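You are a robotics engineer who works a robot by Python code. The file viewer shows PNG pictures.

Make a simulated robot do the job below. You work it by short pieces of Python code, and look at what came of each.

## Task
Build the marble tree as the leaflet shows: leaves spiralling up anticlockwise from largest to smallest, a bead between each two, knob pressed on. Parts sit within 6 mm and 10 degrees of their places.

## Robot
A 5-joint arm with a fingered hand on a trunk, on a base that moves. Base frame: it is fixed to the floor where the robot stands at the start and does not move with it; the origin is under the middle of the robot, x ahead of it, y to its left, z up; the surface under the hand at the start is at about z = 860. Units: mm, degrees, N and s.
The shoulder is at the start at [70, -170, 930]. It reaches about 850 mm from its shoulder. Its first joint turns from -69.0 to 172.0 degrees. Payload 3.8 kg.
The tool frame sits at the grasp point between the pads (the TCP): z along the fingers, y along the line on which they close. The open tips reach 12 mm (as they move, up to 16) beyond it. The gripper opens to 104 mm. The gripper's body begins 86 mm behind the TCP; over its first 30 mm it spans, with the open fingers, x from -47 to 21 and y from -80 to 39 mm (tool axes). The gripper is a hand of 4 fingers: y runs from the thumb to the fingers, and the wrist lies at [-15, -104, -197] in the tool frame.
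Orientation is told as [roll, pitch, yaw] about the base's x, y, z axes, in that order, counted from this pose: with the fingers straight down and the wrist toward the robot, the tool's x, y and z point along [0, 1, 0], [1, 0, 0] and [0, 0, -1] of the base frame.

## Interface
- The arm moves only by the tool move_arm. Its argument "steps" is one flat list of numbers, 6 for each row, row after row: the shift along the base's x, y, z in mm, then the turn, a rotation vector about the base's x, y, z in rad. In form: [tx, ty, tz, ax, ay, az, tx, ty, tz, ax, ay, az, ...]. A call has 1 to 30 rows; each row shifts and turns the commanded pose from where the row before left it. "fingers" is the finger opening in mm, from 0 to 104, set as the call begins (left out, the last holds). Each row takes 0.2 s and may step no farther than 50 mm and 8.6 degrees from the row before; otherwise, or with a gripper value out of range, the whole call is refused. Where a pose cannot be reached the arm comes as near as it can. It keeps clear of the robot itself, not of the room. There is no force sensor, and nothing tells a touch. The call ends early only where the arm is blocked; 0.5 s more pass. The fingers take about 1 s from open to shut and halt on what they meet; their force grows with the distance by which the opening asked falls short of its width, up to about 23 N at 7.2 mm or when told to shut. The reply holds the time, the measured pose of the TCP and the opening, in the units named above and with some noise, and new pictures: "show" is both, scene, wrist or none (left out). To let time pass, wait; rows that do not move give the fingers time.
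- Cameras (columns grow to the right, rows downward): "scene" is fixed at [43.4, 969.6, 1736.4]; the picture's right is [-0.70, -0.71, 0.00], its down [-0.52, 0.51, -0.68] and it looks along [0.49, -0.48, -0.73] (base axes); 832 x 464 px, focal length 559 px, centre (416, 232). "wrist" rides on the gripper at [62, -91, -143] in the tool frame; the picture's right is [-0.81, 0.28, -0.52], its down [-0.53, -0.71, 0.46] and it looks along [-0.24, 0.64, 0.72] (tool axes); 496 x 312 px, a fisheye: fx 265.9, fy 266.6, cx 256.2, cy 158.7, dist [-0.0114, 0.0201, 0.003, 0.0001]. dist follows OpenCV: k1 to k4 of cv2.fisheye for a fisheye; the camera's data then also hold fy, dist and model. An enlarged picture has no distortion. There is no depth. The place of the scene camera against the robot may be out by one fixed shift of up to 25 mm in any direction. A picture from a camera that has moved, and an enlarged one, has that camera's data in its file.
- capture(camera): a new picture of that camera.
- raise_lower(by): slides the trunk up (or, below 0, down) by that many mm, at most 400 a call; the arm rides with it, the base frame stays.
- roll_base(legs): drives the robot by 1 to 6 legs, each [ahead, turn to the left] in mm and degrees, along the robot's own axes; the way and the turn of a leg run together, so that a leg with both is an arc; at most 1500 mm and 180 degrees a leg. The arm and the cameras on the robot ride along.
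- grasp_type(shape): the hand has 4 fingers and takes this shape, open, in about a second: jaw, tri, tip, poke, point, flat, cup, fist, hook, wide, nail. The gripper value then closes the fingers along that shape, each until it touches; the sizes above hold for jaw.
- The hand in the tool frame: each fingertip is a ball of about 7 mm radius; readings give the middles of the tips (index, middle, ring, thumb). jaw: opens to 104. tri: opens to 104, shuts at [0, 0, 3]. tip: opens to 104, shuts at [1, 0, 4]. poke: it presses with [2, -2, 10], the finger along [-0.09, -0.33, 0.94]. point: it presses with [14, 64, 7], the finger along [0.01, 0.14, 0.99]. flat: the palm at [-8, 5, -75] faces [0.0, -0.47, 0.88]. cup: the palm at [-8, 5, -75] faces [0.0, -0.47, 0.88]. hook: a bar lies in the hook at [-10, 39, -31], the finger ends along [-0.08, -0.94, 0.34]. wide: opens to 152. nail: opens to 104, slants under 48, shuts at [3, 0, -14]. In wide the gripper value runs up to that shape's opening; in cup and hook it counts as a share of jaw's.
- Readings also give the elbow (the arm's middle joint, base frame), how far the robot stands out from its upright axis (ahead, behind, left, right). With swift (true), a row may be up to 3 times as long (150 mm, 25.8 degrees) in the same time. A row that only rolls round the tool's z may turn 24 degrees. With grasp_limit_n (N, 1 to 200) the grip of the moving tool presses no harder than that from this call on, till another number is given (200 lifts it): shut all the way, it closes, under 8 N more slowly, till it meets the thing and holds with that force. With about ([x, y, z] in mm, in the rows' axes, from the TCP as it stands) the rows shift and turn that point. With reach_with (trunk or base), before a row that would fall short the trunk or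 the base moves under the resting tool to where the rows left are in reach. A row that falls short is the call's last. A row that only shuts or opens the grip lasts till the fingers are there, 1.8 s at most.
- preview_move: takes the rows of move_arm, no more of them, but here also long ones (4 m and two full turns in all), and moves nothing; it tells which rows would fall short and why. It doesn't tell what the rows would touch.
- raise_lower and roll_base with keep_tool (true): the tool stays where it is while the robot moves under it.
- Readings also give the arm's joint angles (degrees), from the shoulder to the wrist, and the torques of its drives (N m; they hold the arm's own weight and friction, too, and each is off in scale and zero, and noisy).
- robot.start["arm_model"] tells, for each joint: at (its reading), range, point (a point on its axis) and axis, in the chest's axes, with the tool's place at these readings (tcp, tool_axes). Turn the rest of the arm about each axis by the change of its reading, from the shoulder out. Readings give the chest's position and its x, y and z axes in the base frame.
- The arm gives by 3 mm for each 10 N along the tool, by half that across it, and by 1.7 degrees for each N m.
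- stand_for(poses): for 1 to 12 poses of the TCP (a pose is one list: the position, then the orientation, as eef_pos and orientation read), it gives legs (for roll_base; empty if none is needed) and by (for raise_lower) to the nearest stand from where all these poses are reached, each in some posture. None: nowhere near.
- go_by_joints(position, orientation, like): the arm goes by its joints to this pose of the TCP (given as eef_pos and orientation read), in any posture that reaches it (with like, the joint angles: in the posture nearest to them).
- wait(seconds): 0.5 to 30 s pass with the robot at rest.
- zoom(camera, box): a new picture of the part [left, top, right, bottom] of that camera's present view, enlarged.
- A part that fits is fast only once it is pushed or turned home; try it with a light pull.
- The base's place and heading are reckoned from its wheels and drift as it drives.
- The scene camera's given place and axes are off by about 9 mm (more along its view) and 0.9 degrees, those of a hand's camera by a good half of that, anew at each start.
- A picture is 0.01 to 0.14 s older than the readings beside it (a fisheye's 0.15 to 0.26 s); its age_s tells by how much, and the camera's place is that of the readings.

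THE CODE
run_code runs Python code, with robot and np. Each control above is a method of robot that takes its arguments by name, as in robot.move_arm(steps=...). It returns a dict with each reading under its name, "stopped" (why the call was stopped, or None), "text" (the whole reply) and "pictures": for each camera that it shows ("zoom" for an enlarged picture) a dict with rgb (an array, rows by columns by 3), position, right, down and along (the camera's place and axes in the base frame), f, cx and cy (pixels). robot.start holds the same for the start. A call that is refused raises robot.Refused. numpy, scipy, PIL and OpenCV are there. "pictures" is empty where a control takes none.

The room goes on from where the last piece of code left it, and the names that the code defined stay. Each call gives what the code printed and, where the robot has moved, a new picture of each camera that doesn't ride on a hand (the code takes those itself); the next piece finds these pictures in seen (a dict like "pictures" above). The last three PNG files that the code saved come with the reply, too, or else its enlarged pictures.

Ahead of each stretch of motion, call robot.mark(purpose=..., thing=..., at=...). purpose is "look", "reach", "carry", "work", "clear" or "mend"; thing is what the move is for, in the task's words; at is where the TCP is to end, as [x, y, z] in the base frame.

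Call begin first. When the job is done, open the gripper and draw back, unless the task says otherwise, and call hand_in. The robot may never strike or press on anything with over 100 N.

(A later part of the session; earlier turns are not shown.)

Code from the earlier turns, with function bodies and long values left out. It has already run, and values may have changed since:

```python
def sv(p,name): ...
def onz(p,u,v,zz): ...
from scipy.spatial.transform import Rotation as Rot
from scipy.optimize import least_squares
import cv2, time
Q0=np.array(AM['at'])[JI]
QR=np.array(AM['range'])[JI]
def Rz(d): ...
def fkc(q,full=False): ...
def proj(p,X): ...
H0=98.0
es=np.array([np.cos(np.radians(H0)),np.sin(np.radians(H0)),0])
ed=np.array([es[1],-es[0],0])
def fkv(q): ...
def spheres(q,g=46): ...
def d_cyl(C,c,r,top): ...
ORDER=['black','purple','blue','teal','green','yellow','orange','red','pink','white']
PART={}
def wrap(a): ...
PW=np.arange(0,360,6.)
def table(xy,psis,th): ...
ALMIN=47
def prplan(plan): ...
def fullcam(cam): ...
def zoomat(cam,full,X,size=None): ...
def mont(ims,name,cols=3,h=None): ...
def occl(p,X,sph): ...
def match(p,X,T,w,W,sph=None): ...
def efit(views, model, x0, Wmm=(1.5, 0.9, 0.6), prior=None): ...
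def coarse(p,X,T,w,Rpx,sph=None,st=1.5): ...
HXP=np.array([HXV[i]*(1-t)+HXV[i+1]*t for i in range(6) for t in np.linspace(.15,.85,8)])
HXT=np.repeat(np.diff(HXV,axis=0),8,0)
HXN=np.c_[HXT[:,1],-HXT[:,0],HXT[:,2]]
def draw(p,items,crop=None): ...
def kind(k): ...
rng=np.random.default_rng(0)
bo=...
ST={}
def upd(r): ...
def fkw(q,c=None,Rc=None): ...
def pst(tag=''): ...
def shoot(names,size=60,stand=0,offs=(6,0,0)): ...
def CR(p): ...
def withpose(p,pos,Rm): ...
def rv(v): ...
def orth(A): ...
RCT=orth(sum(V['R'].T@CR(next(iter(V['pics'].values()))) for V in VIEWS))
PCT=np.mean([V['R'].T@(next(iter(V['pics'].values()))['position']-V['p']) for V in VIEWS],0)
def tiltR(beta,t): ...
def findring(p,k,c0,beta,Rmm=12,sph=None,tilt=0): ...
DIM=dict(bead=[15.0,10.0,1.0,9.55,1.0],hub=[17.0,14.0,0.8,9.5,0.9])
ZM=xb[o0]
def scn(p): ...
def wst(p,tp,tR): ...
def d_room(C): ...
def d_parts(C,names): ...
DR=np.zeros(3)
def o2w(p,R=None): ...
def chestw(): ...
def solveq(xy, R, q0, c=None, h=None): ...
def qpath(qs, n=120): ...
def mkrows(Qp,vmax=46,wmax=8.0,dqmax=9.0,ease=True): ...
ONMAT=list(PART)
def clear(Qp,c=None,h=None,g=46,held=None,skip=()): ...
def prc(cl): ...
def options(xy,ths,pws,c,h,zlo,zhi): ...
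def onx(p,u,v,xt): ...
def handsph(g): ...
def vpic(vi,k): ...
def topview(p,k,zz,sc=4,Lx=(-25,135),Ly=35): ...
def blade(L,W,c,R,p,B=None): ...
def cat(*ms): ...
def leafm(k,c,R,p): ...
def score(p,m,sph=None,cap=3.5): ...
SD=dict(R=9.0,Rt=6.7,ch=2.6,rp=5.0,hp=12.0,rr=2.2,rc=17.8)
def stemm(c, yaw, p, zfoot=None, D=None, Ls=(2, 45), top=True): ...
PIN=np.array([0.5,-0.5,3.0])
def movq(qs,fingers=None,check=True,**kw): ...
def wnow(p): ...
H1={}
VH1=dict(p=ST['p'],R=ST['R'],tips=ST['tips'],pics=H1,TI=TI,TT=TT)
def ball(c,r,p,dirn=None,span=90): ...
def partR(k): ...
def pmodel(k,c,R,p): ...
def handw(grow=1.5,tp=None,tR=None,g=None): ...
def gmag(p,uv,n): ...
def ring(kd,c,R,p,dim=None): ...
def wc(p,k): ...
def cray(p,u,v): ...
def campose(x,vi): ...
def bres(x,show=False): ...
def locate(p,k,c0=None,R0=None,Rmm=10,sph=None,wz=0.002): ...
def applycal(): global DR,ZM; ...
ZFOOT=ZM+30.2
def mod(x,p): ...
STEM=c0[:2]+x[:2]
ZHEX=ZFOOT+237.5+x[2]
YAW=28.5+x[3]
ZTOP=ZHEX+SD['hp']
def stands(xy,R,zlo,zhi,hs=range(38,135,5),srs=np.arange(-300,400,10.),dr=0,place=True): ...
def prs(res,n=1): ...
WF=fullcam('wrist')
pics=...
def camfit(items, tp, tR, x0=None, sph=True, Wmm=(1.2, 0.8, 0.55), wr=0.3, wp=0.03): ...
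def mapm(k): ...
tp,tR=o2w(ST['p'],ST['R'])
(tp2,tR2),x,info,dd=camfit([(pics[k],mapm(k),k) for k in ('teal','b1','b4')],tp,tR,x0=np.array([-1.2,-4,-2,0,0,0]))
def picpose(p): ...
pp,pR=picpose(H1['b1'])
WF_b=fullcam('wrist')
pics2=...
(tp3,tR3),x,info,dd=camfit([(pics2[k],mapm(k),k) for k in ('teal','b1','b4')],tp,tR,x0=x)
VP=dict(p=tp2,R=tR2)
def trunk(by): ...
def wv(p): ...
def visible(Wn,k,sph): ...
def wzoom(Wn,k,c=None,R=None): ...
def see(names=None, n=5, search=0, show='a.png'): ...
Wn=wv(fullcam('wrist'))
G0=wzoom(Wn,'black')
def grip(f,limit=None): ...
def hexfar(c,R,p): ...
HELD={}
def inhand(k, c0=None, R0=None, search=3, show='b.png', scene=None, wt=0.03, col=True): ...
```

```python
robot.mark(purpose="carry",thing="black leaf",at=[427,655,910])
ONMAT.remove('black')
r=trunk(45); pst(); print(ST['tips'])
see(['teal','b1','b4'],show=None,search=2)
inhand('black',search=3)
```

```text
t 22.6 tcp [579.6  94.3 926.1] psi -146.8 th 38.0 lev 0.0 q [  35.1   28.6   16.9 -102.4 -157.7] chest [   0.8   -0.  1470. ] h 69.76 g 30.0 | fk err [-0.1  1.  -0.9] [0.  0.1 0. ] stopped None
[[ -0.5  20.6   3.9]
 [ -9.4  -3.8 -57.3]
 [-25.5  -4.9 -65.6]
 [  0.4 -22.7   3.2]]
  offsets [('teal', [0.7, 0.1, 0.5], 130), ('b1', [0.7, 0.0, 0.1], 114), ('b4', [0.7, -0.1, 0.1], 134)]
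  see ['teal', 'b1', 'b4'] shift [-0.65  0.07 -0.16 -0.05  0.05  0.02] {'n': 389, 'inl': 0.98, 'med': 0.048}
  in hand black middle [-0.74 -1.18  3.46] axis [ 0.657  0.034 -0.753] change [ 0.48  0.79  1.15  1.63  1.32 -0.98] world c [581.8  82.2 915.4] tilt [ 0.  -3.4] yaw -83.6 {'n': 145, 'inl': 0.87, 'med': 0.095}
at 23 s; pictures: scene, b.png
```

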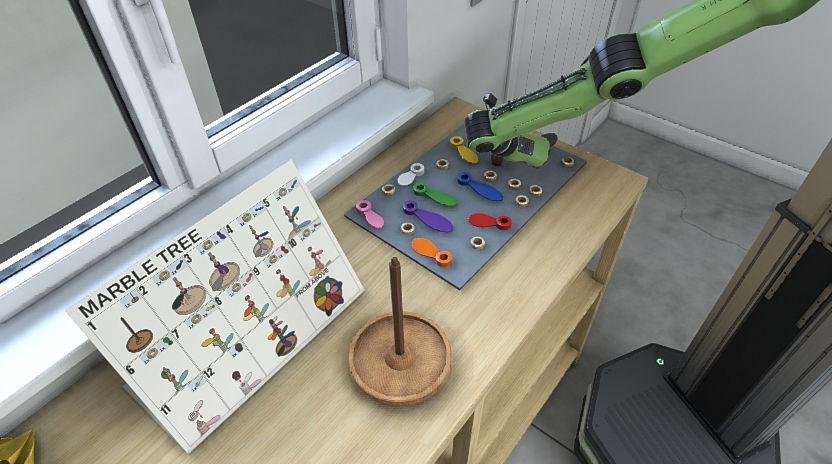

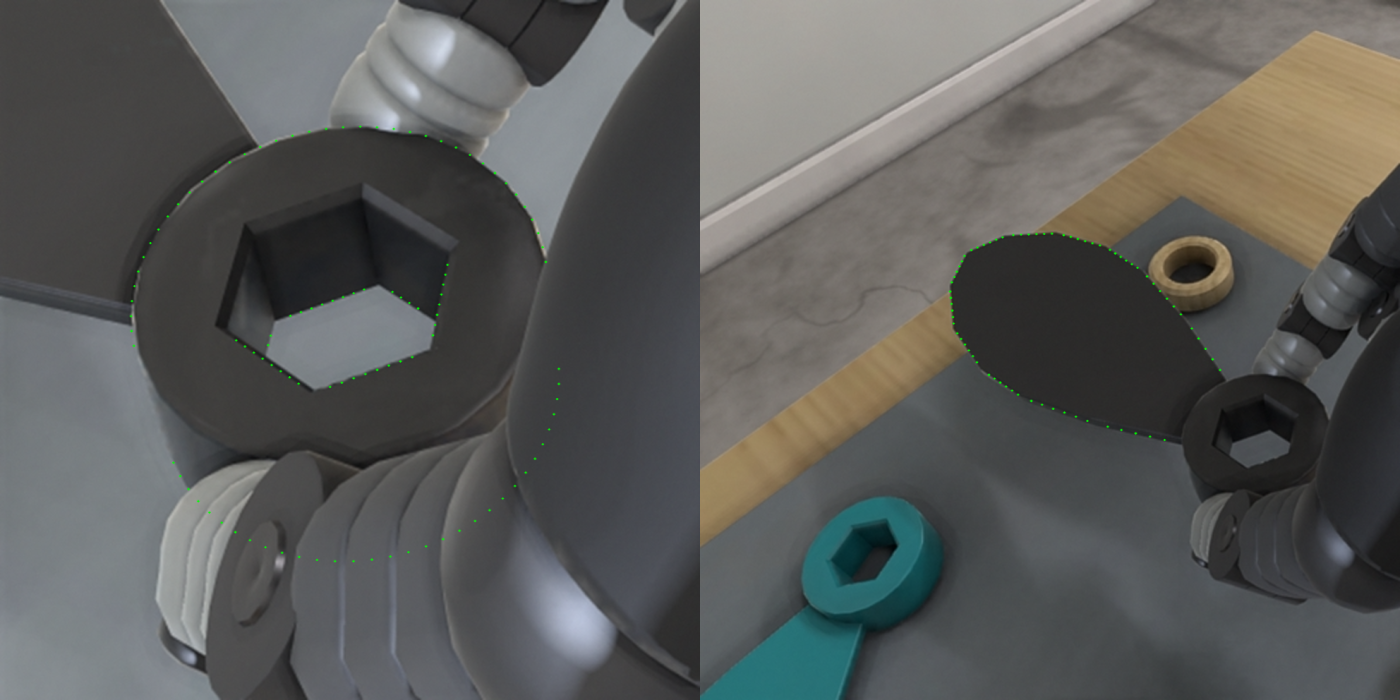

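```python
def seat(i): return ZFOOT+(i//2)*24.3+(14.3 if i%2 else 0)
HS=[38,53,61,68,76,83,91,98,113,128]; SG=np.arange(-400,401,20.); NS=len(SG)
KP={};CL={};KS={}; RS=spheres(Q0)[1]
def addpick(k,th):
    P=PART[k]; zz=ZM+10 if k!='knob' else ZM+26
    P['off']=(P['beta']-YAW)%6 if 'beta' in P else 0
    T=table(P['p'],PW+P['off'],th)
    for a,t in enumerate(T):
        if t is None: continue
        st,q,dzc,cost,C=t; C=C+np.r_[P['p'],zz]; dt,dw=d_room(C)
        ok=(zz+55-dzc<1478)&(zz-dzc>620)&((dw-RS).min(1)>18)&((dt-RS)[:,16:].min(1)>35)&((d_cyl(C,STEM,10,ZTOP)-RS).min(1)>25)&((d_cyl(C,STEM,122,1060)-RS).min(1)>15)
        if ok.any():
            KP[k,th,a]=(st[ok],q[ok],zz-dzc[ok],cost[ok])
            CL[k,th,a]={n:(d_parts(C[0,:16],[n])-RS[:16]).min() for n in PART if n!=k}
def addplace(th):
    T=table(STEM,PW,th)
    for i in range(20):
        zs=seat(i)+10 if i<19 else ZTOP+10
        for a,t in enumerate(T):
            if t is None: continue
            st,q,dzc,cost,C=t; C=C+np.r_[STEM,zs]; dt,dw=d_room(C); ds=d_cyl(C,STEM,9,ZTOP if i<19 else ZTOP-20)-RS
            ok=(ZTOP+35-dzc<1478)&(zs-dzc>620)&((dw-RS).min(1)>20)&((dt-RS)[:,16:].min(1)>45)&(ds[:,:19].min(1)>2)&(ds[:,19:].min(1)>25)&((d_cyl(C,STEM,122,zs-15)-RS)[:,16:].min(1)>20)
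            if ok.any(): KS[i,th,a]=(st[ok],q[ok],ZTOP+25-dzc[ok],cost[ok])
t0=time.time()
for th in (30,35,40):
    addplace(th)
    for k in ONMAT: addpick(k,th)
print(time.time()-t0)
```

```text
150.1484682559967
at 23 s; pictures: none, as the robot has not moved
```

```python
for th in (24,16,8,0):
    addplace(th)
    for k in (['orange','red'] if th==24 else [])+(['pink'] if th>10 else [])+['white','knob']: addpick(k,th)
THS=[0,8,16,24,30,35,40]
SS=np.tile(SG,len(HS)); HH=np.repeat(HS,NS).astype(float); ds_=np.abs(SS[:,None]-SS[None])
turn=np.where(ds_>0,np.abs(HH[:,None]-H0)+np.abs(HH[None]-H0),np.abs(HH[:,None]-HH[None]))
legs_=np.where(ds_>0,1+(HH[:,None]!=H0)*1+(HH[None]!=H0)*1,(turn>0)*1)
TC=(legs_>0)*1.0+legs_*0.4+ds_/500+turn/90
def step(V,i,k,others,phi=None):
    # V[cls,stand]; cls 0: wrist roll near -160, 1: positive
    Vp=V[:,:,None]+TC[None]; prev=Vp.argmin(1); Vp=Vp.min(1)
    out=np.full((2,len(SS)),9e9); bp={}
    for th in THS:
        if k!='knob' and th==24 and i<12: continue
        for a in range(60):
            if (i,th,a) not in KS: continue
            if phi is not None:
                al=abs(wrap(phi-PW[a])); al=min(al,180-al)
                if al<ALMIN: continue
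                a1s=[int(round(((PW[a]-(phi-PART[k]['beta'])-PART[k]['off'])%360)/6))%60]
            else: al=90; a1s=range(60)
            A=[(a1,)+KP[k,th,a1] for a1 in a1s if (k,th,a1) in KP and min([CL[k,th,a1][n] for n in others]+[99])>3]
            if not A: continue
            a1=np.concatenate([[x[0]]*len(x[1]) for x in A]); s1,q1,z1,c1=[np.concatenate([x[n] for x in A]) for n in (1,2,3,4)]
            s2,q2,z2,c2=KS[i,th,a]
            Vin=Vp[:,s1]+np.abs(q1[None,:,4]-np.array([-160,130])[:,None])/120; cin=Vin.argmin(0); Vin=Vin.min(0)+0.4*c1
            if len(s1)>150:
                sel=np.argsort(Vin+TC[np.ix_(s1,s2)].min(1))[:150]; a1,s1,q1,z1,Vin,cin,c1=a1[sel],s1[sel],q1[sel],z1[sel],Vin[sel],cin[sel],c1[sel]
            mar=np.minimum(q2-QR[:,0],QR[:,1]-q2).min(1)
            Cc=Vin[:,None]+TC[np.ix_(s1,s2)]+(0.7*c2+0.05*np.maximum(12-mar,0))[None]+np.abs(q1[:,None]-q2[None]).max(2)/100+np.abs(z1[:,None]-z2[None])/600+(90-al)/100+(0.6 if al<55 else 0)+(th/15 if k=='knob' else 0)
            b=Cc.argmin(0); cm=Cc.min(0); cl=(q2[:,4]>-60)*1
            for n in np.nonzero(cm<out[cl,s2])[0]:
                if cm[n]<out[cl[n],s2[n]]:
                    out[cl[n],s2[n]]=cm[n]; m=b[n]
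                    bp[cl[n],s2[n]]=dict(i=i,k=k,th=th,pw1=PW[a1[m]]+PART[k]['off'],pw2=PW[a],st1=s1[m],st2=s2[n],q1=q1[m],q2=q2[n],z1=z1[m],z2=z2[n],prev=(cin[m],prev[cin[m],s1[m]]),c1=c1[m],c2=c2[n],al=al,phi=phi)
    return out,bp
def mkseq(bo):
    seq=[]
    for n,k in enumerate(ORDER): seq+=[k]+([bo[n]] if n<9 else ['knob'])
    return seq
def run(bo,V,start):
    seq=mkseq(bo); BP=[]
    for i,k in enumerate(seq):
        if i<start: continue
        V,bp=step(V,i,k,seq[i+1:],YAW+60*(1+i//2) if i%2==0 else None); BP.append(bp)
        if not bp: return 9e9,k
    s=np.unravel_index(V.argmin(),V.shape); plan=[]
    for bp in BP[::-1]: plan.append(bp[s]); s=bp[s]['prev']
    return V.min(),plan[::-1]
Rt=Rz(YAW+60)@HELD['R'].T; up=Rt.T@[0,0,1]; print('place psi',np.degrees(np.arctan2(Rt[1,1],Rt[0,1])),up)
V=np.full((2,len(SS)),9e9); s_now=HS.index(68)*NS+list(SG).index(0)
res=stands(STEM,Rt,ZFOOT+10,ZTOP+22,hs=HS,srs=SG); prs(res)
for r_ in res:
    st=HS.index(r_['h'])*NS+list(SG).index(r_['s']); cl=int(r_['q'][4]>-60)
    V[cl,st]=min(V[cl,st],TC[s_now,st]+0.7*r_['c']+np.abs(r_['q']-ST['q']).max()/100)
def optb(bo,V,start,T=60):
    t0=time.time(); best,plan=run(bo,V,start); n0=start//2
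    while time.time()-t0<T and n0<8:
        b2=list(bo); i,j=rng.choice(np.arange(n0,9),2,replace=False)
        if rng.random()<.5: b2[i],b2[j]=b2[j],b2[i]
        else: b2.insert(j,b2.pop(i))
        c,pl=run(b2,V,start)
        if c<best: best,plan,bo=c,pl,b2
    return best,plan,bo
best,plan,bo=optb(bo,V,1,90); print(best,bo)
if best<1e9: print('black at',plan[0]['prev'][0],SS[plan[0]['prev'][1]],HH[plan[0]['prev'][1]]); prplan(plan)
else: print(plan)
```

```text
place psi 23.901642614477325 [ 0.65699015  0.03427364 -0.75311968]
h 61 s [380, 400] best 380.0 0.9 [-35. 105. 133. -41. 157.] 1417 11 120
h 68 s [240, 320, 340, 360] best 320.0 0.89 [-37. 109. 131. -45. 165.] 1417 7 120
h 76 s [-20, 180, 280] best 280.0 1.05 [-37.  96. 127. -47. 157.] 1454 15 120
h 83 s [-80, 120, 140] best 140.0 1.47 [ -51.  132.  113.  -44. -161.] 1434 11 120
h 91 s [-140, 80] best 80.0 1.82 [ -57.  129.  104.  -42. -157.] 1466 9 120
h 113 s [-220] best -220.0 1.95 [ 83.  45.  28. -59.  60.] 1222 26 120
75.84267043999964 ['b1', 'b9', 'b4', 'b5', 'b6', 'b3', 'b8', 'b2', 'b7']
black at 0 80.0 91.0
b1     th30 al90 | pick s  80 h 91 psi  72 z 1355 [-55, 46, 16, 89, 78]        c0.8 | place s  80 h 91 psi  66 z 1398 [-41, 119, 87, 10, 157]      c1.1
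purple th30 al55 | pick s  80 h 91 psi  64 z 1202 [-45, 83, 33, 62, 122]       c1.4 | place s-180 h113 psi  24 z 1248 [77, 47, 38, -74, 57]        c1.5
b9     th30 al90 | pick s-180 h113 psi  54 z 1380 [-37, 63, 61, 9, 124]        c0.7 | place s  40 h 98 psi  60 z 1444 [-45, 113, 84, 3, 160]       c0.9
blue   th30 al49 | pick s  40 h 98 psi  54 z 1336 [-40, 59, 15, 66, 109]       c1.0 | place s  40 h 98 psi  78 z 1379 [-40, 114, 72, 29, 149]      c1.3
b4     th30 al90 | pick s  40 h 98 psi  66 z 1413 [-45, 49, 25, 67, 91]        c0.6 | place s  40 h 98 psi  66 z 1427 [-43, 113, 80, 11, 156]      c1.0
teal   th30 al61 | pick s 380 h 38 psi 267 z 1400 [7, 47, 44, -54, 133]        c0.7 | place s 380 h 76 psi 150 z 1430 [-58, 129, 71, 81, 79]       c1.2
b5     th30 al90 | pick s 380 h 53 psi 228 z 1419 [23, 42, 23, -81, 166]       c0.7 | place s 380 h 61 psi  36 z 1449 [-41, 117, 127, -30, 155]    c0.7
green  th30 al88 | pick s 380 h 61 psi 287 z 1414 [0, 46, 53, -60, 141]        c0.7 | place s 380 h 61 psi  60 z 1436 [-37, 115, 115, 0, 137]      c1.0
b6     th40 al90 | pick s 380 h 61 psi 288 z 1396 [-13, 53, 47, -42, 156]      c0.6 | place s 380 h 61 psi  60 z 1414 [-34, 108, 111, 11, 139]     c1.2
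yellow th40 al88 | pick s 380 h 61 psi 255 z 1319 [20, 57, 13, -52, 149]       c1.1 | place s 380 h 76 psi 120 z 1402 [-47, 115, 75, 75, 106]      c1.2
b3     th30 al90 | pick s 380 h 61 psi  30 z 1406 [-45, 55, 37, 55, 97]        c0.6 | place s 380 h 61 psi  36 z 1449 [-41, 117, 127, -30, 155]    c0.7
orange th35 al58 | pick s 380 h 61 psi 305 z 1264 [-29, 56, 125, -98, 155]     c0.8 | place s 380 h 61 psi  30 z 1439 [-39, 113, 129, -34, 158]    c0.8
b8     th30 al90 | pick s 380 h 61 psi  12 z 1317 [-42, 77, 78, 1, 131]        c0.8 | place s 380 h 61 psi  36 z 1449 [-41, 117, 127, -30, 155]    c0.7
red    th24 al85 | pick s 380 h 61 psi 297 z 1411 [-46, 51, 102, -74, 164]     c0.7 | place s 380 h 61 psi  54 z 1452 [-41, 119, 120, -13, 141]    c0.8
b2     th30 al90 | pick s 380 h 61 psi  18 z 1420 [-38, 50, 22, 59, 100]       c0.7 | place s 380 h 61 psi  36 z 1449 [-41, 117, 127, -30, 155]    c0.7
pink   th35 al52 | pick s 380 h 61 psi 297 z 1277 [12, 49, 68, -73, 128]       c1.2 | place s-100 h128 psi 336 z 1240 [45, 71, 65, -108, 111]      c1.4
b7     th35 al90 | pick s 400 h 68 psi 306 z 1420 [3, 49, 28, -26, 133]        c1.0 | place s 400 h 68 psi  90 z 1465 [-44, 108, 93, 40, 115]      c1.0
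white  th16 al79 | pick s 400 h 68 psi 356 z 1271 [-57, 81, 39, 20, 149]       c1.0 | place s 400 h 68 psi 168 z 1446 [-59, 140, 78, 72, 56]       c1.3
knob   th 8 al90 | pick s 400 h 68 psi 348 z 1414 [-49, 58, 33, 15, 127]       c1.0 | place s 400 h 68 psi 156 z 1466 [-54, 132, 87, 57, 59]       c1.0
at 23 s; pictures: none, as the robot has not moved
```

```python
def standc(s,dr=0): return s*es+dr*ed
def robust(xy,R,q0,c,h,zhi,e=9,eh=1.0):
    worst=99; zs=[]
    for dx,dy,dh in [(e,0,eh),(e,0,-eh),(-e,0,eh),(-e,0,-eh),(0,e,eh),(0,e,-eh),(0,-e,eh),(0,-e,-eh)]:
        q,dz=solveq(xy,R,q0,c+dx*es+dy*ed,h+dh)
        if q is None: return -99,None
        worst=min(worst,np.minimum(q-QR[:,0],QR[:,1]-q).min(),(1485-(zhi-dz))/3); zs.append(zhi-dz)
    return round(worst,1),(round(min(zs)),round(max(zs)))
for r_ in stands(STEM,Rt,ZFOOT+10,ZTOP+22,hs=range(72,92,3),srs=np.arange(60,240,10.)):
    if r_['q'][4]<0: print(r_['h'],r_['s'],r_['c'],r_['q'].round(),r_['z'],robust(STEM,Rt,r_['q'],standc(r_['s']),r_['h'],ZTOP+22))
```

```text
72 210.0 1.25 [ -43.  139.  122.  -42. -162.] 1383 (np.float64(2.6), (1374, 1391))
75 180.0 1.45 [ -47.  140.  118.  -42. -159.] 1398 (np.float64(2.0), (1390, 1405))
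75 190.0 1.32 [ -46.  138.  120.  -43. -161.] 1398 (np.float64(4.5), (1391, 1405))
78 150.0 1.68 [ -51.  141.  114.  -42. -156.] 1414 (np.float64(1.6), (1406, 1421))
78 160.0 1.53 [ -49.  138.  116.  -43. -158.] 1413 (np.float64(3.9), (1405, 1419))
78 170.0 1.39 [ -48.  136.  117.  -44. -161.] 1412 (np.float64(6.2), (1406, 1418))
81 130.0 1.77 [ -53.  139.  111.  -43. -155.] 1429 (np.float64(3.5), (1421, 1435))
81 140.0 1.61 [ -52.  137.  113.  -43. -158.] 1427 (np.float64(5.9), (1420, 1433))
81 150.0 1.47 [ -50.  134.  115.  -44. -161.] 1426 (np.float64(6.6), (1419, 1431))
84 100.0 2.07 [ -57.  140.  106.  -42. -152.] 1446 (np.float64(3.2), (1438, 1453))
84 110.0 1.88 [ -55.  137.  108.  -42. -154.] 1443 (np.float64(5.4), (1435, 1449))
84 120.0 1.7 [ -54.  135.  110.  -43. -157.] 1440 (np.float64(7.7), (1434, 1446))
84 130.0 1.55 [ -52.  132.  112.  -44. -160.] 1438 (np.float64(7.2), (1432, 1444))
84 140.0 1.41 [ -51.  129.  114.  -45. -163.] 1438 (np.float64(3.8), (1432, 1443))
87 100.0 1.8 [ -56.  133.  107.  -43. -156.] 1453 (np.float64(8.1), (1446, 1458))
87 110.0 1.64 [ -54.  130.  109.  -44. -159.] 1450 (np.float64(7.8), (1444, 1456))
87 120.0 1.49 [ -53.  127.  111.  -44. -163.] 1449 (np.float64(4.4), (1444, 1454))
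90 90.0 1.73 [ -56.  129.  106.  -43. -159.] 1462 (np.float64(6.1), (1456, 1467))
90 100.0 1.57 [ -54.  126.  108.  -44. -162.] 1460 (np.float64(5.1), (1455, 1465))
at 23 s; pictures: none, as the robot has not moved
```

```python
def heldsph():
    if not HELD: return None
    k=HELD['k']; S=[[0,0,7,18]]
    if k in ORDER: S+=[[PART[k]['L']*f,0,7,r] for f,r in((.3,15),(.48,22),(.66,25),(.85,19))]
    S=np.array(S,float); return np.c_[S[:,:3]@HELD['R'].T+HELD['c'],S[:,3]]
def basepath(legs,c,h):
    out=[(c.copy(),h)]
    for a,t in legs:
        n=int(max(abs(a)/15,abs(t)/1.5))+1
        for i in range(n):
            c=c+Rz(h+t/n/2)[:,0]*a/n; h=h+t/n; out.append((c.copy(),h))
    return out
def legsto(ct,ht,c=None,h=None):
    if c is None: c,h=chestw()
    d=(ct-c)[:2]; L=np.linalg.norm(d)
    if L<6: return [[0,float(wrap(ht-h))]]
    a=np.degrees(np.arctan2(d[1],d[0]))
    if abs(wrap(a-h))>90: a+=180; L=-L
    return [l for l in ([0,float(wrap(a-h))],[float(L),0],[0,float(wrap(ht-a))]) if abs(l[0])+abs(l[1])>0.3]
def baseclear(legs,q,c=None,h=None,g=40,held=None):
    if c is None: c,h=chestw()
    cl=[clear(np.array([q]),cc,hh,g,held) for cc,hh in basepath(legs,c,h)]
    o={n:np.array([x[n][0] for x in cl]) for n in cl[0]}; o['base']=np.array([348-275-cc@ed for cc,hh in basepath(legs,c,h)]); return o
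def setdrift():
    # world = Rz(DR[2]) @ odometry + DR[:2], from the pose seen by the camera
    global DR
    A=VP['R']@ST['R'].T; a=np.degrees(np.arctan2(A[1,0]-A[0,1],A[0,0]+A[1,1])); pf,_=fkw(ST['q']); d=VP['p']-Rz(a)@((ST['p']+pf)/2); DR=np.r_[d[:2],a]; print('  drift',DR.round(2),'dz',d[2].round(1),'base s,d,h',round(chestw()[0]@es),round(chestw()[0]@ed),round(chestw()[1],1))
setdrift()
ct,ht=standc(125),84
tgt=np.r_[STEM,ZTOP+12]-Rt@HELD['c']; q2,dz=solveq(tgt,Rt,[-53,133,111,-43,-158],ct,ht); print(q2,'chest for hover',tgt[2]-dz)
Qp=qpath([ST['q'],q2]); prc(clear(Qp,g=34,held=heldsph())); rows,Q=mkrows(Qp); p,R,_,J=fkv(Q); c,h=chestw()
print(len(rows),(p@Rz(h).T+c)[::2].round(0).tolist()); print(np.linalg.svd(J,compute_uv=False)[:,-1].round(2)); print('tilt of leaf',np.degrees(np.arccos((R@HELD['R'])[:,2,2])).round())
legs=legsto(ct,ht); print(legs); prc(baseclear(legs,q2,g=34,held=heldsph()))
```

```text
drift [-1.34 -0.19 -1.1 ] dz -1.0 base s,d,h 0 -1 68.7
[ -52.70690979  132.80142759  111.18323177  -43.3932277  -159.27369706] chest for hover 1438.501072591283
{'table': (25, 0.0), 'wall': (-98, 0.61), 'parts': (28, 0.02), 'stem': (213, 1.0), 'tree': (326, 1.0)}
32 [[580.0, 82.0, 927.0], [628.0, 40.0, 939.0], [692.0, -14.0, 970.0], [753.0, -60.0, 1017.0], [810.0, -92.0, 1078.0], [859.0, -104.0, 1152.0], [899.0, -93.0, 1231.0], [925.0, -54.0, 1307.0], [933.0, 9.0, 1368.0], [923.0, 89.0, 1407.0], [895.0, 172.0, 1418.0], [852.0, 250.0, 1406.0], [798.0, 313.0, 1374.0], [736.0, 360.0, 1329.0], [669.0, 387.0, 1277.0], [599.0, 395.0, 1223.0], [570.0, 393.0, 1202.0]]
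[0.21 0.23 0.26 0.3  0.34 0.38 0.42 0.46 0.49 0.51 0.52 0.51 0.49 0.46 0.42 0.37 0.32 0.26 0.22 0.2  0.22 0.25 0.29 0.33 0.37 0.4  0.43 0.44 0.46 0.47 0.48 0.48 0.48]
code55:33: RuntimeWarning: invalid value encountered in arccos
  print(len(rows),(p@Rz(h).T+c)[::2].round(0).tolist()); print(np.linalg.svd(J,compute_uv=False)[:,-1].round(2)); print('tilt of leaf',np.degrees(np.arccos((R@HELD['R'])[:,2,2])).round())
tilt of leaf [ 4.  4.  7. 11. 16. 20. 24. 28. 32. 36. 40. 43. 46. 48. 50. 51. 52. 51. 50. 49. 46. 43. 40. 36. 32. 28. 24. 19. 14.  9.  4.  1. nan]
[[0, 29.079434361898393], [125.13361611280708, 0], [0, -13.74090101873611]]
{'table': (305, 0.0), 'wall': (183, 0.0), 'parts': (295, 0.0), 'stem': (28, 0.33), 'tree': (291, 0.21), 'base': (73, 0.74)}
at 23 s; pictures: none, as the robot has not moved
```

```python
MARG=dict(table=45,wall=60,parts=25,stem=30,tree=25)
def planpath(q0,q1,c=None,h=None,g=46,held=None,nv=3,tries=4,skip=(),verbose=True,N=36):
    if c is None: c,h=chestw()
    q0=np.array(q0,float); q1=np.array(q1,float); ends=clear(np.array([q0,q1]),c,h,g,held,skip)
    from scipy.interpolate import CubicSpline
    tt=np.linspace(0,1,nv+2); ts=np.linspace(0,1,N); Bm=CubicSpline(tt,np.eye(nv+2),bc_type='natural')(ts)
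    def path(x): return Bm@np.vstack([q0,x.reshape(nv,5),q1])
    def res(x,parts=False):
        Qp=path(x); p,R,_,J=fkv(Qp); cl=clear(Qp,c,h,g,held,skip); dp=np.diff(p,axis=0); s=np.r_[0,np.cumsum(np.linalg.norm(dp,axis=1))]
        pen=[np.maximum(np.minimum(np.minimum(MARG[n],ends[n][0]+0.3*s),ends[n][1]+0.3*(s[-1]-s))-cl[n],0)*0.6 for n in cl]
        pen.append(np.maximum(0.11-np.linalg.svd(J,compute_uv=False)[:,-1],0)*40)
        lo=np.minimum(QR[:,0]+[6,6,10,5,5],np.minimum(q0,q1)); hi=np.maximum(QR[:,1]-5,np.maximum(q0,q1))
        pen.append((np.maximum(lo-Qp,0)+np.maximum(Qp-hi,0)).ravel()*2)
        cost=[dp.ravel()/25,np.diff(Qp,axis=0).ravel()/9,(R[1:]-R[:-1]).ravel()*4]
        return (np.concatenate(cost),np.concatenate(pen)) if parts else np.concatenate(cost+pen)
    best=None; x0=(q0+np.outer(tt[1:-1],q1-q0)).ravel()
    for t in range(tries):
        xi=x0+(rng.normal(size=5)*25*np.sin(np.pi*tt[1:-1])[:,None]).ravel()*(t>0)
        rs=least_squares(res,xi,max_nfev=30,x_scale=10.,ftol=2e-3)
        if best is None or rs.cost<best.cost: best=rs
        if t>=1 and res(best.x,True)[1].max()<0.6: break
    Qp=CubicSpline(tt,np.vstack([q0,best.x.reshape(nv,5),q1]),bc_type='natural')(np.linspace(0,1,150))
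    if verbose:
        p=fkv(Qp)[0]; print('  path %d rows, %d mm (straight %d), worst penalty %.1f'%(len(mkrows(Qp)[0]),np.linalg.norm(np.diff(p,axis=0),axis=1).sum(),np.linalg.norm(p[-1]-p[0]),res(best.x,True)[1].max()),end=' '); prc(clear(Qp,c,h,g,held,skip))
    return Qp
def runpath(Qp,fingers=None,**kw):
    rows,Q=mkrows(Qp,**{k:kw.pop(k) for k in ('vmax','wmax') if k in kw}); p0,R0=fkw(Qp[0]); n=len(rows)
    cuts=[0,n] if n<=30 else [0,(n+1)//2,n]
    for a_,b_ in zip(cuts[:-1],cuts[1:]):
        st=rows[a_:b_].ravel().tolist(); t=robot.preview_move(steps=st)['text']
        if not t.startswith('every row'): print('PREVIEW',t); return False
        a=dict(steps=st,**kw)
        if fingers is not None: a['fingers']=fingers
        r=upd(robot.move_arm(**a))
        if r['stopped']: print('STOPPED',r['text']); return False
    A=Rz(DR[2]); p1,R1=fkw(Qp[-1]); dR=A@R1@R0.T@A.T
    VP['p']=VP['p']+A@(p1-p0); VP['R']=dR@VP['R']
    print('  moved',n,'rows, q err',(ST['q']-Qp[-1]).round(1)); return True
def roll(legs):
    c0,R0=ST['c'].copy(),Rz(ST['h']); cw,hw=chestw(); pr_=Rz(hw).T@(VP['p']-cw); Rr=Rz(hw).T@VP['R']
    r=upd(robot.roll_base(legs=[[float(a),float(b)] for a,b in legs]))
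    if r['stopped']: print('STOPPED',r['text'])
    cw2,hw2=chestw(); ce,he=basepath(legs,cw,hw)[-1]; print('  rolled: asked s,d,h',round(ce@es),round(ce@ed),round(he,1),'odometry',round(cw2@es),round(cw2@ed),round(hw2,1))
    cw2[2]=cw[2]; VP['p']=Rz(hw2)@pr_+cw2; VP['R']=Rz(hw2)@Rr; return r
t0=time.time(); Qp=planpath(ST['q'],q2,g=34,held=heldsph()); print(time.time()-t0)
rows,Q=mkrows(Qp); p,R,_,J=fkv(Q); print((p@Rz(h).T+c)[::2].round(0).tolist()); print(Q[::3].round()); print(np.linalg.svd(J,compute_uv=False)[:,-1].round(2))
print(robot.preview_move(steps=rows[:30].ravel().tolist())['text'])
```

```text
path 26 rows, 553 mm (straight 415), worst penalty 0.4 {'table': (25, 0.0), 'wall': (103, 0.38), 'parts': (24, 0.07), 'stem': (213, 1.0), 'tree': (326, 1.0)}
2.818321704864502
[[580.0, 82.0, 927.0], [608.0, 87.0, 941.0], [638.0, 93.0, 967.0], [660.0, 98.0, 997.0], [675.0, 105.0, 1026.0], [682.0, 115.0, 1056.0], [680.0, 128.0, 1089.0], [673.0, 139.0, 1125.0], [667.0, 157.0, 1157.0], [657.0, 189.0, 1181.0], [641.0, 239.0, 1194.0], [617.0, 303.0, 1196.0], [585.0, 369.0, 1199.0], [570.0, 393.0, 1202.0]]
[[  35.   29.   17. -102. -158.]
 [  27.   31.   38. -108. -160.]
 [  15.   36.   64. -110. -163.]
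 [  -0.   42.   87. -103. -165.]
 [ -15.   52.  104.  -93. -167.]
 [ -29.   69.  115.  -86. -167.]
 [ -42.   89.  121.  -82. -165.]
 [ -50.  109.  120.  -71. -162.]
 [ -53.  128.  113.  -50. -160.]]
[0.21 0.23 0.29 0.36 0.44 0.52 0.59 0.64 0.66 0.65 0.62 0.58 0.52 0.46 0.39 0.32 0.24 0.16 0.11 0.11 0.16 0.23 0.3  0.37 0.44 0.47 0.48]
every row is in reach
fingertips at the last pose, as now bent (base frame): [[584.0, 411.0, 1198.0], [567.0, 360.0, 1237.0], [568.0, 343.0, 1232.0], [541.0, 403.0, 1197.0]]
at 23 s; pictures: scene
```

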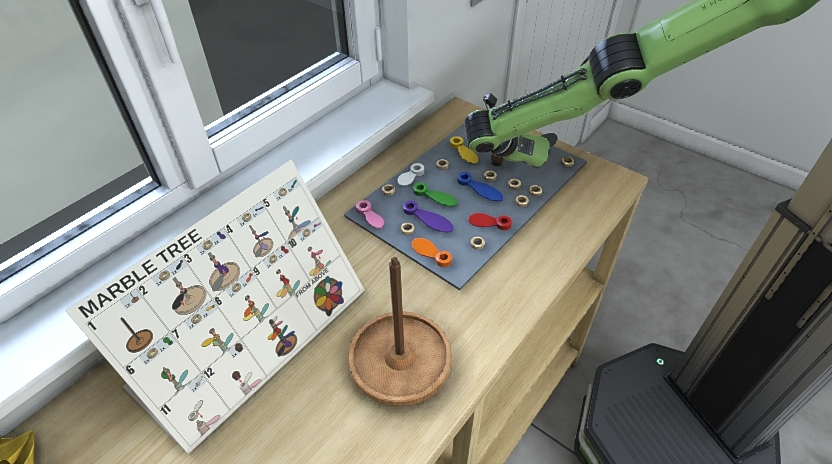

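```python
ok=runpath(Qp); pst()
if ok:
    inhand('black',search=3,show=None)
    legs=legsto(ct,ht); cl=baseclear(legs,ST['q'],g=34,held=heldsph()); prc(cl)
    if min(v.min() for v in cl.values())>20:
        roll(legs); pst()
        WF=fullcam('wrist'); mont([WF['rgb']],'w.png',h=624)
        SC=scn(fullcam('scene')); sv(zoomat('scene',SC,np.r_[STEM,ZTOP+20],138),'a.png')
```

```text
moved 26 rows, q err [ 0.1 -0.3  0.2 -0.3 -0.5]
 t 28.3 tcp [ 563.8  402.7 1199.7] psi 9.6 th 40.9 lev 2.2 q [ -52.6  132.5  111.4  -43.7 -159.8] chest [  -0.7   -0.3 1468.5] h 69.76 g 28.1 | fk err [ 1.5 -0.2 -0.2] [-0.1 -0.  -0.1] stopped None
  in hand black middle [-1.22  0.93  5.48] axis [ 0.661  0.063 -0.748] change [ 1.55  1.2  -1.75 -0.56  1.58  1.18] world c [ 568.8  396.5 1186.6] tilt [1.4 0.5] yaw 74.2 {'n': 96, 'inl': 0.81, 'med': 0.11}
{'table': (300, 0.0), 'wall': (182, 0.0), 'parts': (291, 0.0), 'stem': (24, 0.32), 'tree': (287, 0.22), 'base': (73, 0.76)}
  rolled: asked s,d,h 125 0 84.0 odometry 126 -1 84.3
 t 31.9 tcp [ 413.3  665.8 1198.5] psi 25.3 th 41.0 lev 2.2 q [ -52.5  132.6  111.5  -43.7 -159.7] chest [ -19.3  125.  1467.9] h 85.41 g 30.0 | fk err [ 0.2  0.7 -1.1] [ 0.  -0.  -0.1] stopped None
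at 32 s; pictures: scene, w.png, a.png
```

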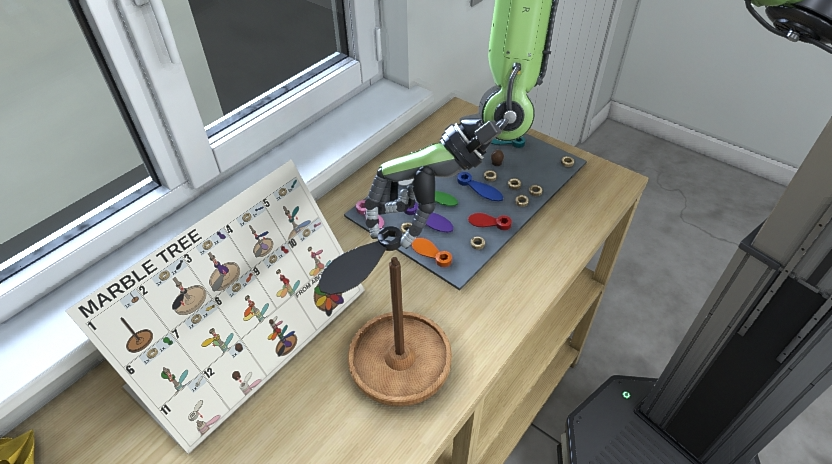

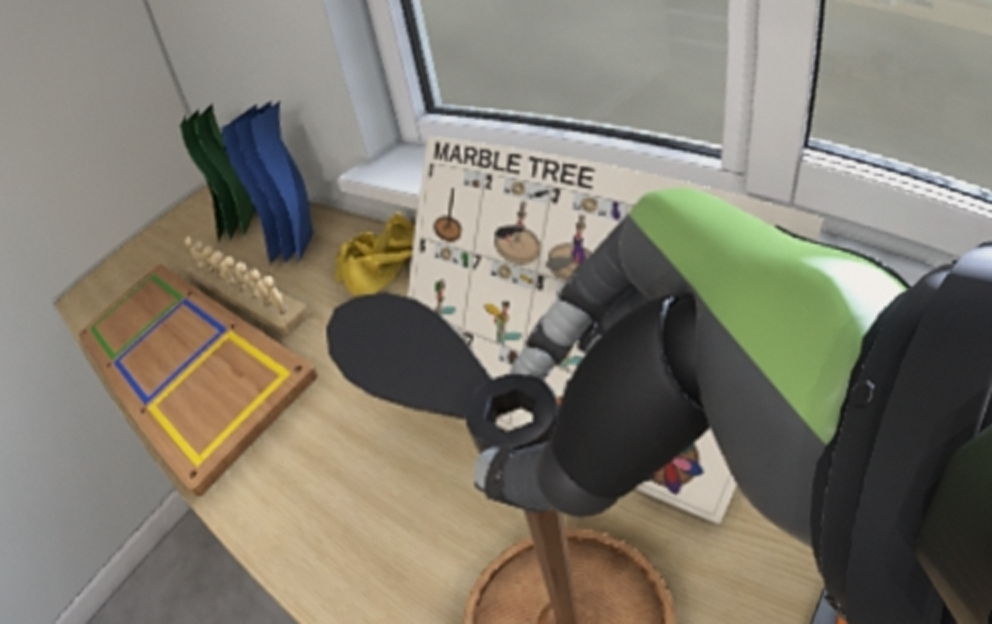

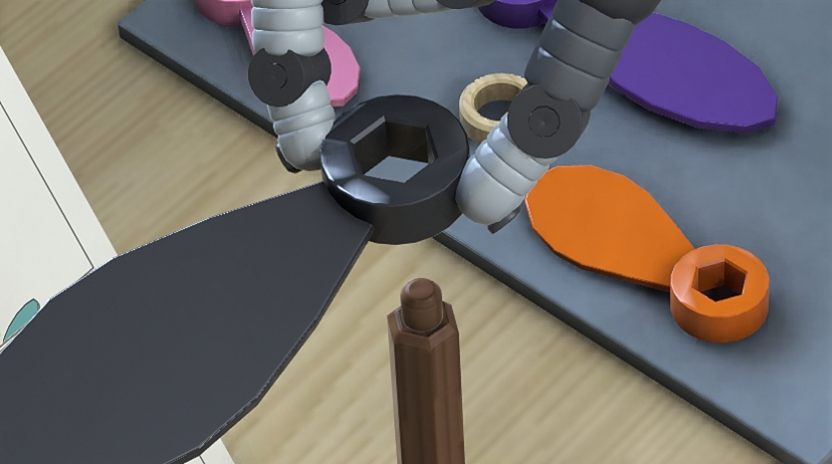

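```python
def partedges(k,c,R,p,what):
    if k=='knob': return knobm(c,R,p)
    return ring(kind(k),c,R,p) if what=='hub' else blade(PART[k]['L'],PART[k]['W'],c,R,p)
def heldocc(k,c,R):
    S=[[0,0,7 if k in ORDER else 5,18.5 if k in ORDER else 16.5]] if k!='knob' else [[0,0,24,18],[0,0,7,14]]
    if k in ORDER: S+=[[PART[k]['L']*f,0,7,PART[k]['W']*r] for f,r in((.2,.55),(.33,.75),(.48,.95),(.66,1.02),(.85,.8))]
    S=np.array(S,float); return np.c_[S[:,:3]@R.T+c,S[:,3]]
def efit2(views,model,x0,Wmm,prior):
    x=np.array(x0,float)
    for Wm in Wmm:
        Ms=[]
        for p,sph in views:
            X,T,w=model(x,p); sc=p['f']/((X.mean(0)-p['position'])@p['along']); Ms.append((p,sc)+match(p,X,T,w,max(Wm*sc,2.0),sph))
        def res(x):
            r=np.concatenate([((proj(p,model(x,p)[0])-e)*n).sum(1)*w/sc for p,sc,e,n,w in Ms]); f=0.15*max(Wm,.8)/.8
            return np.r_[np.sign(r)*f*np.sqrt(np.log1p((r/f)**2)),prior(x)]
        rs=least_squares(res,x,ftol=1e-4,xtol=1e-4,max_nfev=25); x=rs.x
    info=[]
    for p,sc,e,n,w in Ms:
        r=((proj(p,model(x,p)[0])-e)*n).sum(1)[w>0]/sc; info.append('%s:%d/%d'%(p['tag'],(np.abs(r)<.3).sum(),len(r)))
    sd=np.sqrt(np.diag(np.linalg.inv(rs.jac.T@rs.jac)))*0.3
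    return x,info,sd
FREE=[ZFOOT]   # height of the top of the stack
def align(search=12,show='a.png',freez=False,stem_w=0.1,ssearch=0,verbose=True):
    global STEM,ZHEX,YAW,ZFOOT,ZTOP
    k=HELD['k']; lf=k in ORDER; tp,tR=VP['p'].copy(),VP['R'].copy(); SC=scn(fullcam('scene')); WF=fullcam('wrist')
    c=tp+tR@HELD['c']; R=tR@HELD['R']; sc_=np.r_[STEM,ZHEX]
    def V(p,tag,col=None): 
        if p is None: return None
        v=wc(scn(p) if tag[0]=='s' else wst(p,tp,tR),col); v['tag']=tag; return v
    a=V(zoomat('scene',SC,c+[0,0,5],125),'shub',k if k in ORDER else None)
    if search:
        X,T,w=cat(*[partedges(k,c,R,a,wh) for wh in (['hub','blade'] if lf else ['hub'])]); s=a['f']/((c-a['position'])@a['along'])
        d=coarse(a,X,T,w,search*s,None,st=1.5); sh=onz(a,*(proj(a,c)[0]+d),c[2])-c; tp=tp+sh; c=c+sh
    Wn=wst(WF,tp,tR); zfree=max(ZHEX-FREE[0]-8,6); below=max(ZHEX-c[2],0)
    vs=[a,V(zoomat('scene',SC,sc_-[0,0,15],125),'sstem'),V(zoomat('wrist',Wn,c+R@[0,0,7 if k!='knob' else 20],76),'whub',k if lf else None),V(zoomat('wrist',Wn,sc_-[0,0,min(zfree/2,45)+below],110),'wstem')]
    if lf: vs+=[V(zoomat('scene',SC,c+R@[PART[k]['L']*.55,0,7],160),'sblade',k),V(zoomat('wrist',Wn,c+R@[PART[k]['L']*.5,0,7],190),'wblade',k)]
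    if zfree>200: vs+=[V(zoomat('scene',SC,np.r_[STEM,ZFOOT+10],125),'sfoot')]
    vs=[v for v in vs if v is not None]; hs=handw(-0.5,tp,tR); ho=np.vstack([hs,heldocc(k,c,R)])
    so=np.array([[*STEM,zz,9.5] for zz in np.arange(ZHEX-below,ZTOP-3,7)]) if below>0 else np.zeros((0,4))
    mid=np.array([0,0,7.])
    def pose(x): A=rv([x[9],x[10],x[11]*lf]); return c+R@mid+x[6:9]-A@R@mid,A@R
    def mod(x,p):
        tag=p['tag']; q=p
        if tag[0]=='w': A=rv(x[3:6]); t=tp+x[:3]; q={'position':A@(p['position']-tp)+t}
        if tag[1:]=='stem': m=stemm(sc_+x[12:15],YAW+x[15],q,Ls=(2,min(zfree,70 if tag[0]=='s' else 130)))
        elif tag=='sfoot': m=stemm(sc_+x[12:15],YAW+x[15],q,ZFOOT+x[14],Ls=(185,228),top=False)
        else: m=partedges(k,*pose(x),q,tag[1:])
        return ((m[0]-t)@A+tp,m[1]@A,m[2]) if tag[0]=='w' else m
    x0=np.zeros(16)
    if ssearch:
        v=vs[1]; X,T,w=mod(x0,v); s=v['f']/((sc_-v['position'])@v['along']); d=coarse(v,X,T,w,ssearch*s,ho,st=1.); x0[12:15]=onz(v,*(proj(v,sc_)[0]+d),ZHEX)-sc_
    pri=lambda x:np.r_[x[:2]*.02,x[2]*(.15 if freez else .03),x[3:5]*1.0,x[5]*.3,(x[6:9]-x[:3])*.05,x[9:11]*.03,x[11]*.02,x[12:14]*stem_w*.2,x[14]*(.01 if freez else 2),x[15]*.05]
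    x,info,sd=efit2([(v,ho if v['tag'][1:] in('stem','foot') else np.vstack([hs,so])) for v in vs],mod,x0,(2.5,1.5,1,.7,.5) if search else (1.5,1,.7,.5),pri)
    shift=tp+x[:3]-VP['p']; VP.update(p=tp+x[:3],R=rv(x[3:6])@tR); cc,RR=pose(x); old=HELD['c'].copy(); HELD.update(c=VP['R'].T@(cc-VP['p']),R=VP['R'].T@RR)
    STEM=STEM+x[12:14]; ZHEX+=x[14]; ZFOOT+=x[14]; ZTOP=ZHEX+SD['hp']; YAW+=x[15]
    yaw=np.degrees(np.arctan2(RR[1,0],RR[0,0]))
    print('  align: hand shift',shift.round(1),x[3:6].round(2),'in-hand change',(HELD['c']-old).round(1),x[9:12].round(1),'stem change',x[12:16].round(2),info)
    print('  part - stem xy',(cc[:2]-STEM).round(2),'underside over peg top %.1f'%(cc[2]-ZTOP),'tilt',np.degrees(np.arcsin(RR[:2,2])).round(1),('yaw %.1f off %.1f'%(yaw,wrap(yaw-YAW-60*(1+ORDER.index(k)))) if lf else ''),'sd',sd[6:12].round(2),sd[12:].round(2))
    if show: mont([cv2.resize(draw(v,[mod(x,v)],None if v['tag'][0]=='w' or 'blade' in v['tag'] else 150),(520,520) if v['tag']!='sblade' else (520,290),interpolation=cv2.INTER_AREA) for v in vs[:6]],show,3)
    return cc,RR
cc,RR=align(freez=True); print(STEM,ZHEX,YAW); setdrift()
```

```text
align: hand shift [ 2.7  1.3 -0.6] [-0.22 -0.06  0.08] in-hand change [ 0.6 -1.6 -2.1] [-2.  -3.8  0.3] stem change [-0.67  0.22  0.63 -0.07] ['shub:68/78', 'sstem:122/132', 'whub:56/63', 'wstem:46/52', 'sblade:67/70', 'wblade:68/69', 'sfoot:124/133']
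  part - stem xy [-0.27  5.43] underside over peg top 39.3 tilt [-2.7  2.8] yaw 89.9 off 1.7 sd [0.33 0.28 0.47 0.22 0.43 0.18] [0.31 0.27 0.57 0.58]
[426.21542113 655.70622146] 1137.4018274953205 28.221097872446766
  drift [ 2.78  1.56 -0.98] dz -1.2 base s,d,h 128 3 84.4
at 32 s; pictures: a.png
```

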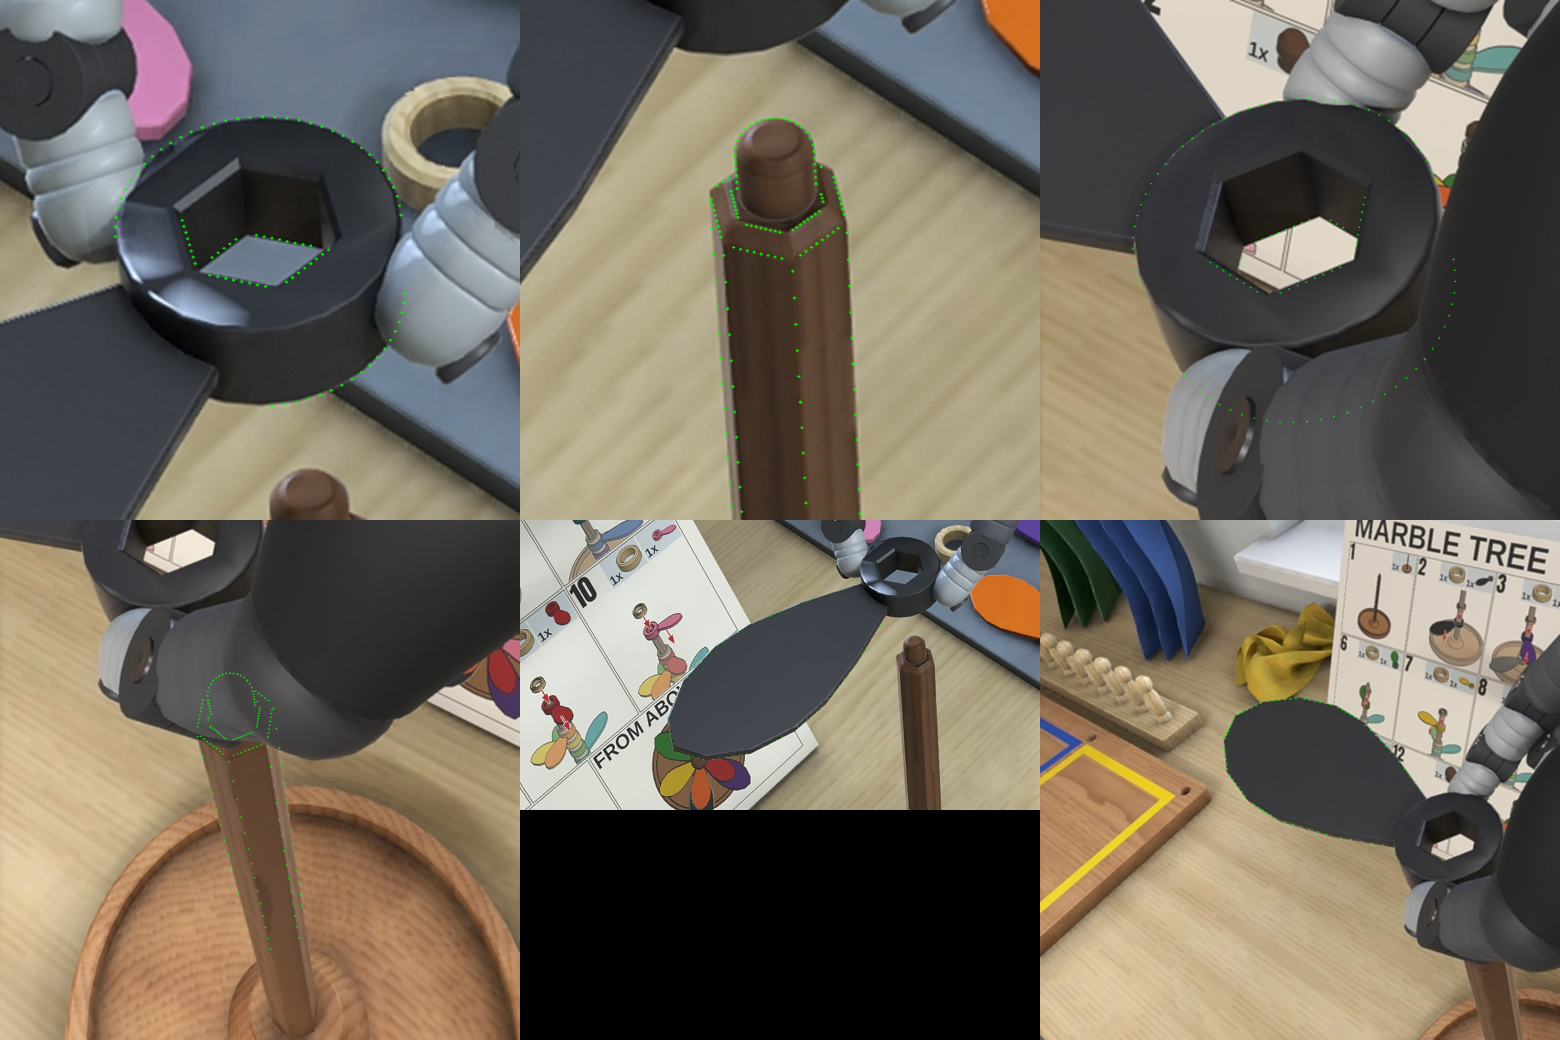

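```python
def correct(xy,Rpart=None,Rtool=None,ct=None,fingers=None,minz=None,dry=False):
    # small arm move that brings a point of the tool (ct) over xy; the height follows as it must
    ct=HELD['c'] if ct is None else ct
    if Rtool is None: Rtool=Rpart@HELD['R'].T
    c,h=chestw(); A=Rz(h); p0,R0=fkc(ST['q']); p0=A@p0+c; R0=A@R0
    dR=Rtool@VP['R'].T; dp=(np.r_[xy[:2],0]-Rtool@ct)-VP['p']
    q,dz=solveq((p0+dp)[:2],dR@R0,ST['q'],c,h)
    if q is None: print('  no posture'); return None
    dzz=c[2]+dz-p0[2]; mar=np.minimum(q-QR[:,0],QR[:,1]-q).min()
    print('  correct by',dp[:2].round(2),np.degrees(Rot.from_matrix(dR).as_rotvec()).round(1),'dz %.1f'%dzz,'q',q.round(1),'margin %.1f'%mar)
    if dry: return q,dzz
    if mar<1 or (minz is not None and dzz<minz): print('  NOT DONE'); return None
    return runpath(qpath([ST['q'],q],20),fingers=fingers)
print(HELD['R'][:,2])
robot.mark(purpose="carry",thing="black leaf",at=[426,656,912])
ok=correct(STEM,Rz(YAW+60),minz=-25); pst()
if ok:
    gap=(VP['p']+VP['R']@HELD['c'])[2]-ZTOP; trunk(-(gap-4)); pst()
    cc,RR=align(search=3,freez=True)
```

```text
[ 0.70218378  0.01506806 -0.71185893]
  correct by [ 0.67 -5.96] [ 2.8  2.6 -1.8] dz 17.8 q [ -48.5  128.5  114.2  -44.7 -160.7] margin 11.3
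  moved 2 rows, q err [-0.1  0.2 -0.   0.1  0.1]
 t 32.8 tcp [ 413.6  658.1 1218.9] psi 23.6 th 44.7 lev 0.9 q [ -48.6  128.7  114.2  -44.6 -160.6] chest [ -18.9  121.9 1468.2] h 85.42 g 30.4 | fk err [0.5 1.1 0.6] [ 0.1  0.  -0.1] stopped None
 t 34.0 tcp [ 413.1  657.8 1164.5] psi 23.6 th 44.7 lev 0.9 q [ -48.5  128.6  114.2  -44.6 -160.6] chest [ -18.   122.6 1413.6] h 85.42 g 31.2 | fk err [-1.4  0.   0.1] [-0. -0. -0.] stopped None
  align: hand shift [-1.8  2.6  0.9] [ 0.16 -0.02  0.4 ] in-hand change [ 0.5  0.1 -0.7] [-0.7  1.7 -0.2] stem change [-1.08  0.85  2.4  -1.28] ['shub:61/70', 'sstem:44/46', 'whub:51/63', 'wstem:9/13', 'sblade:64/70', 'wblade:69/69', 'sfoot:89/96']
  part - stem xy [-0.48 -0.94] underside over peg top 3.3 tilt [1.7 0.6] yaw 88.0 off 1.1 sd [0.51 0.44 0.75 0.23 0.39 0.2 ] [0.63 0.56 1.36 1.47]
at 34 s; pictures: scene, a.png
```

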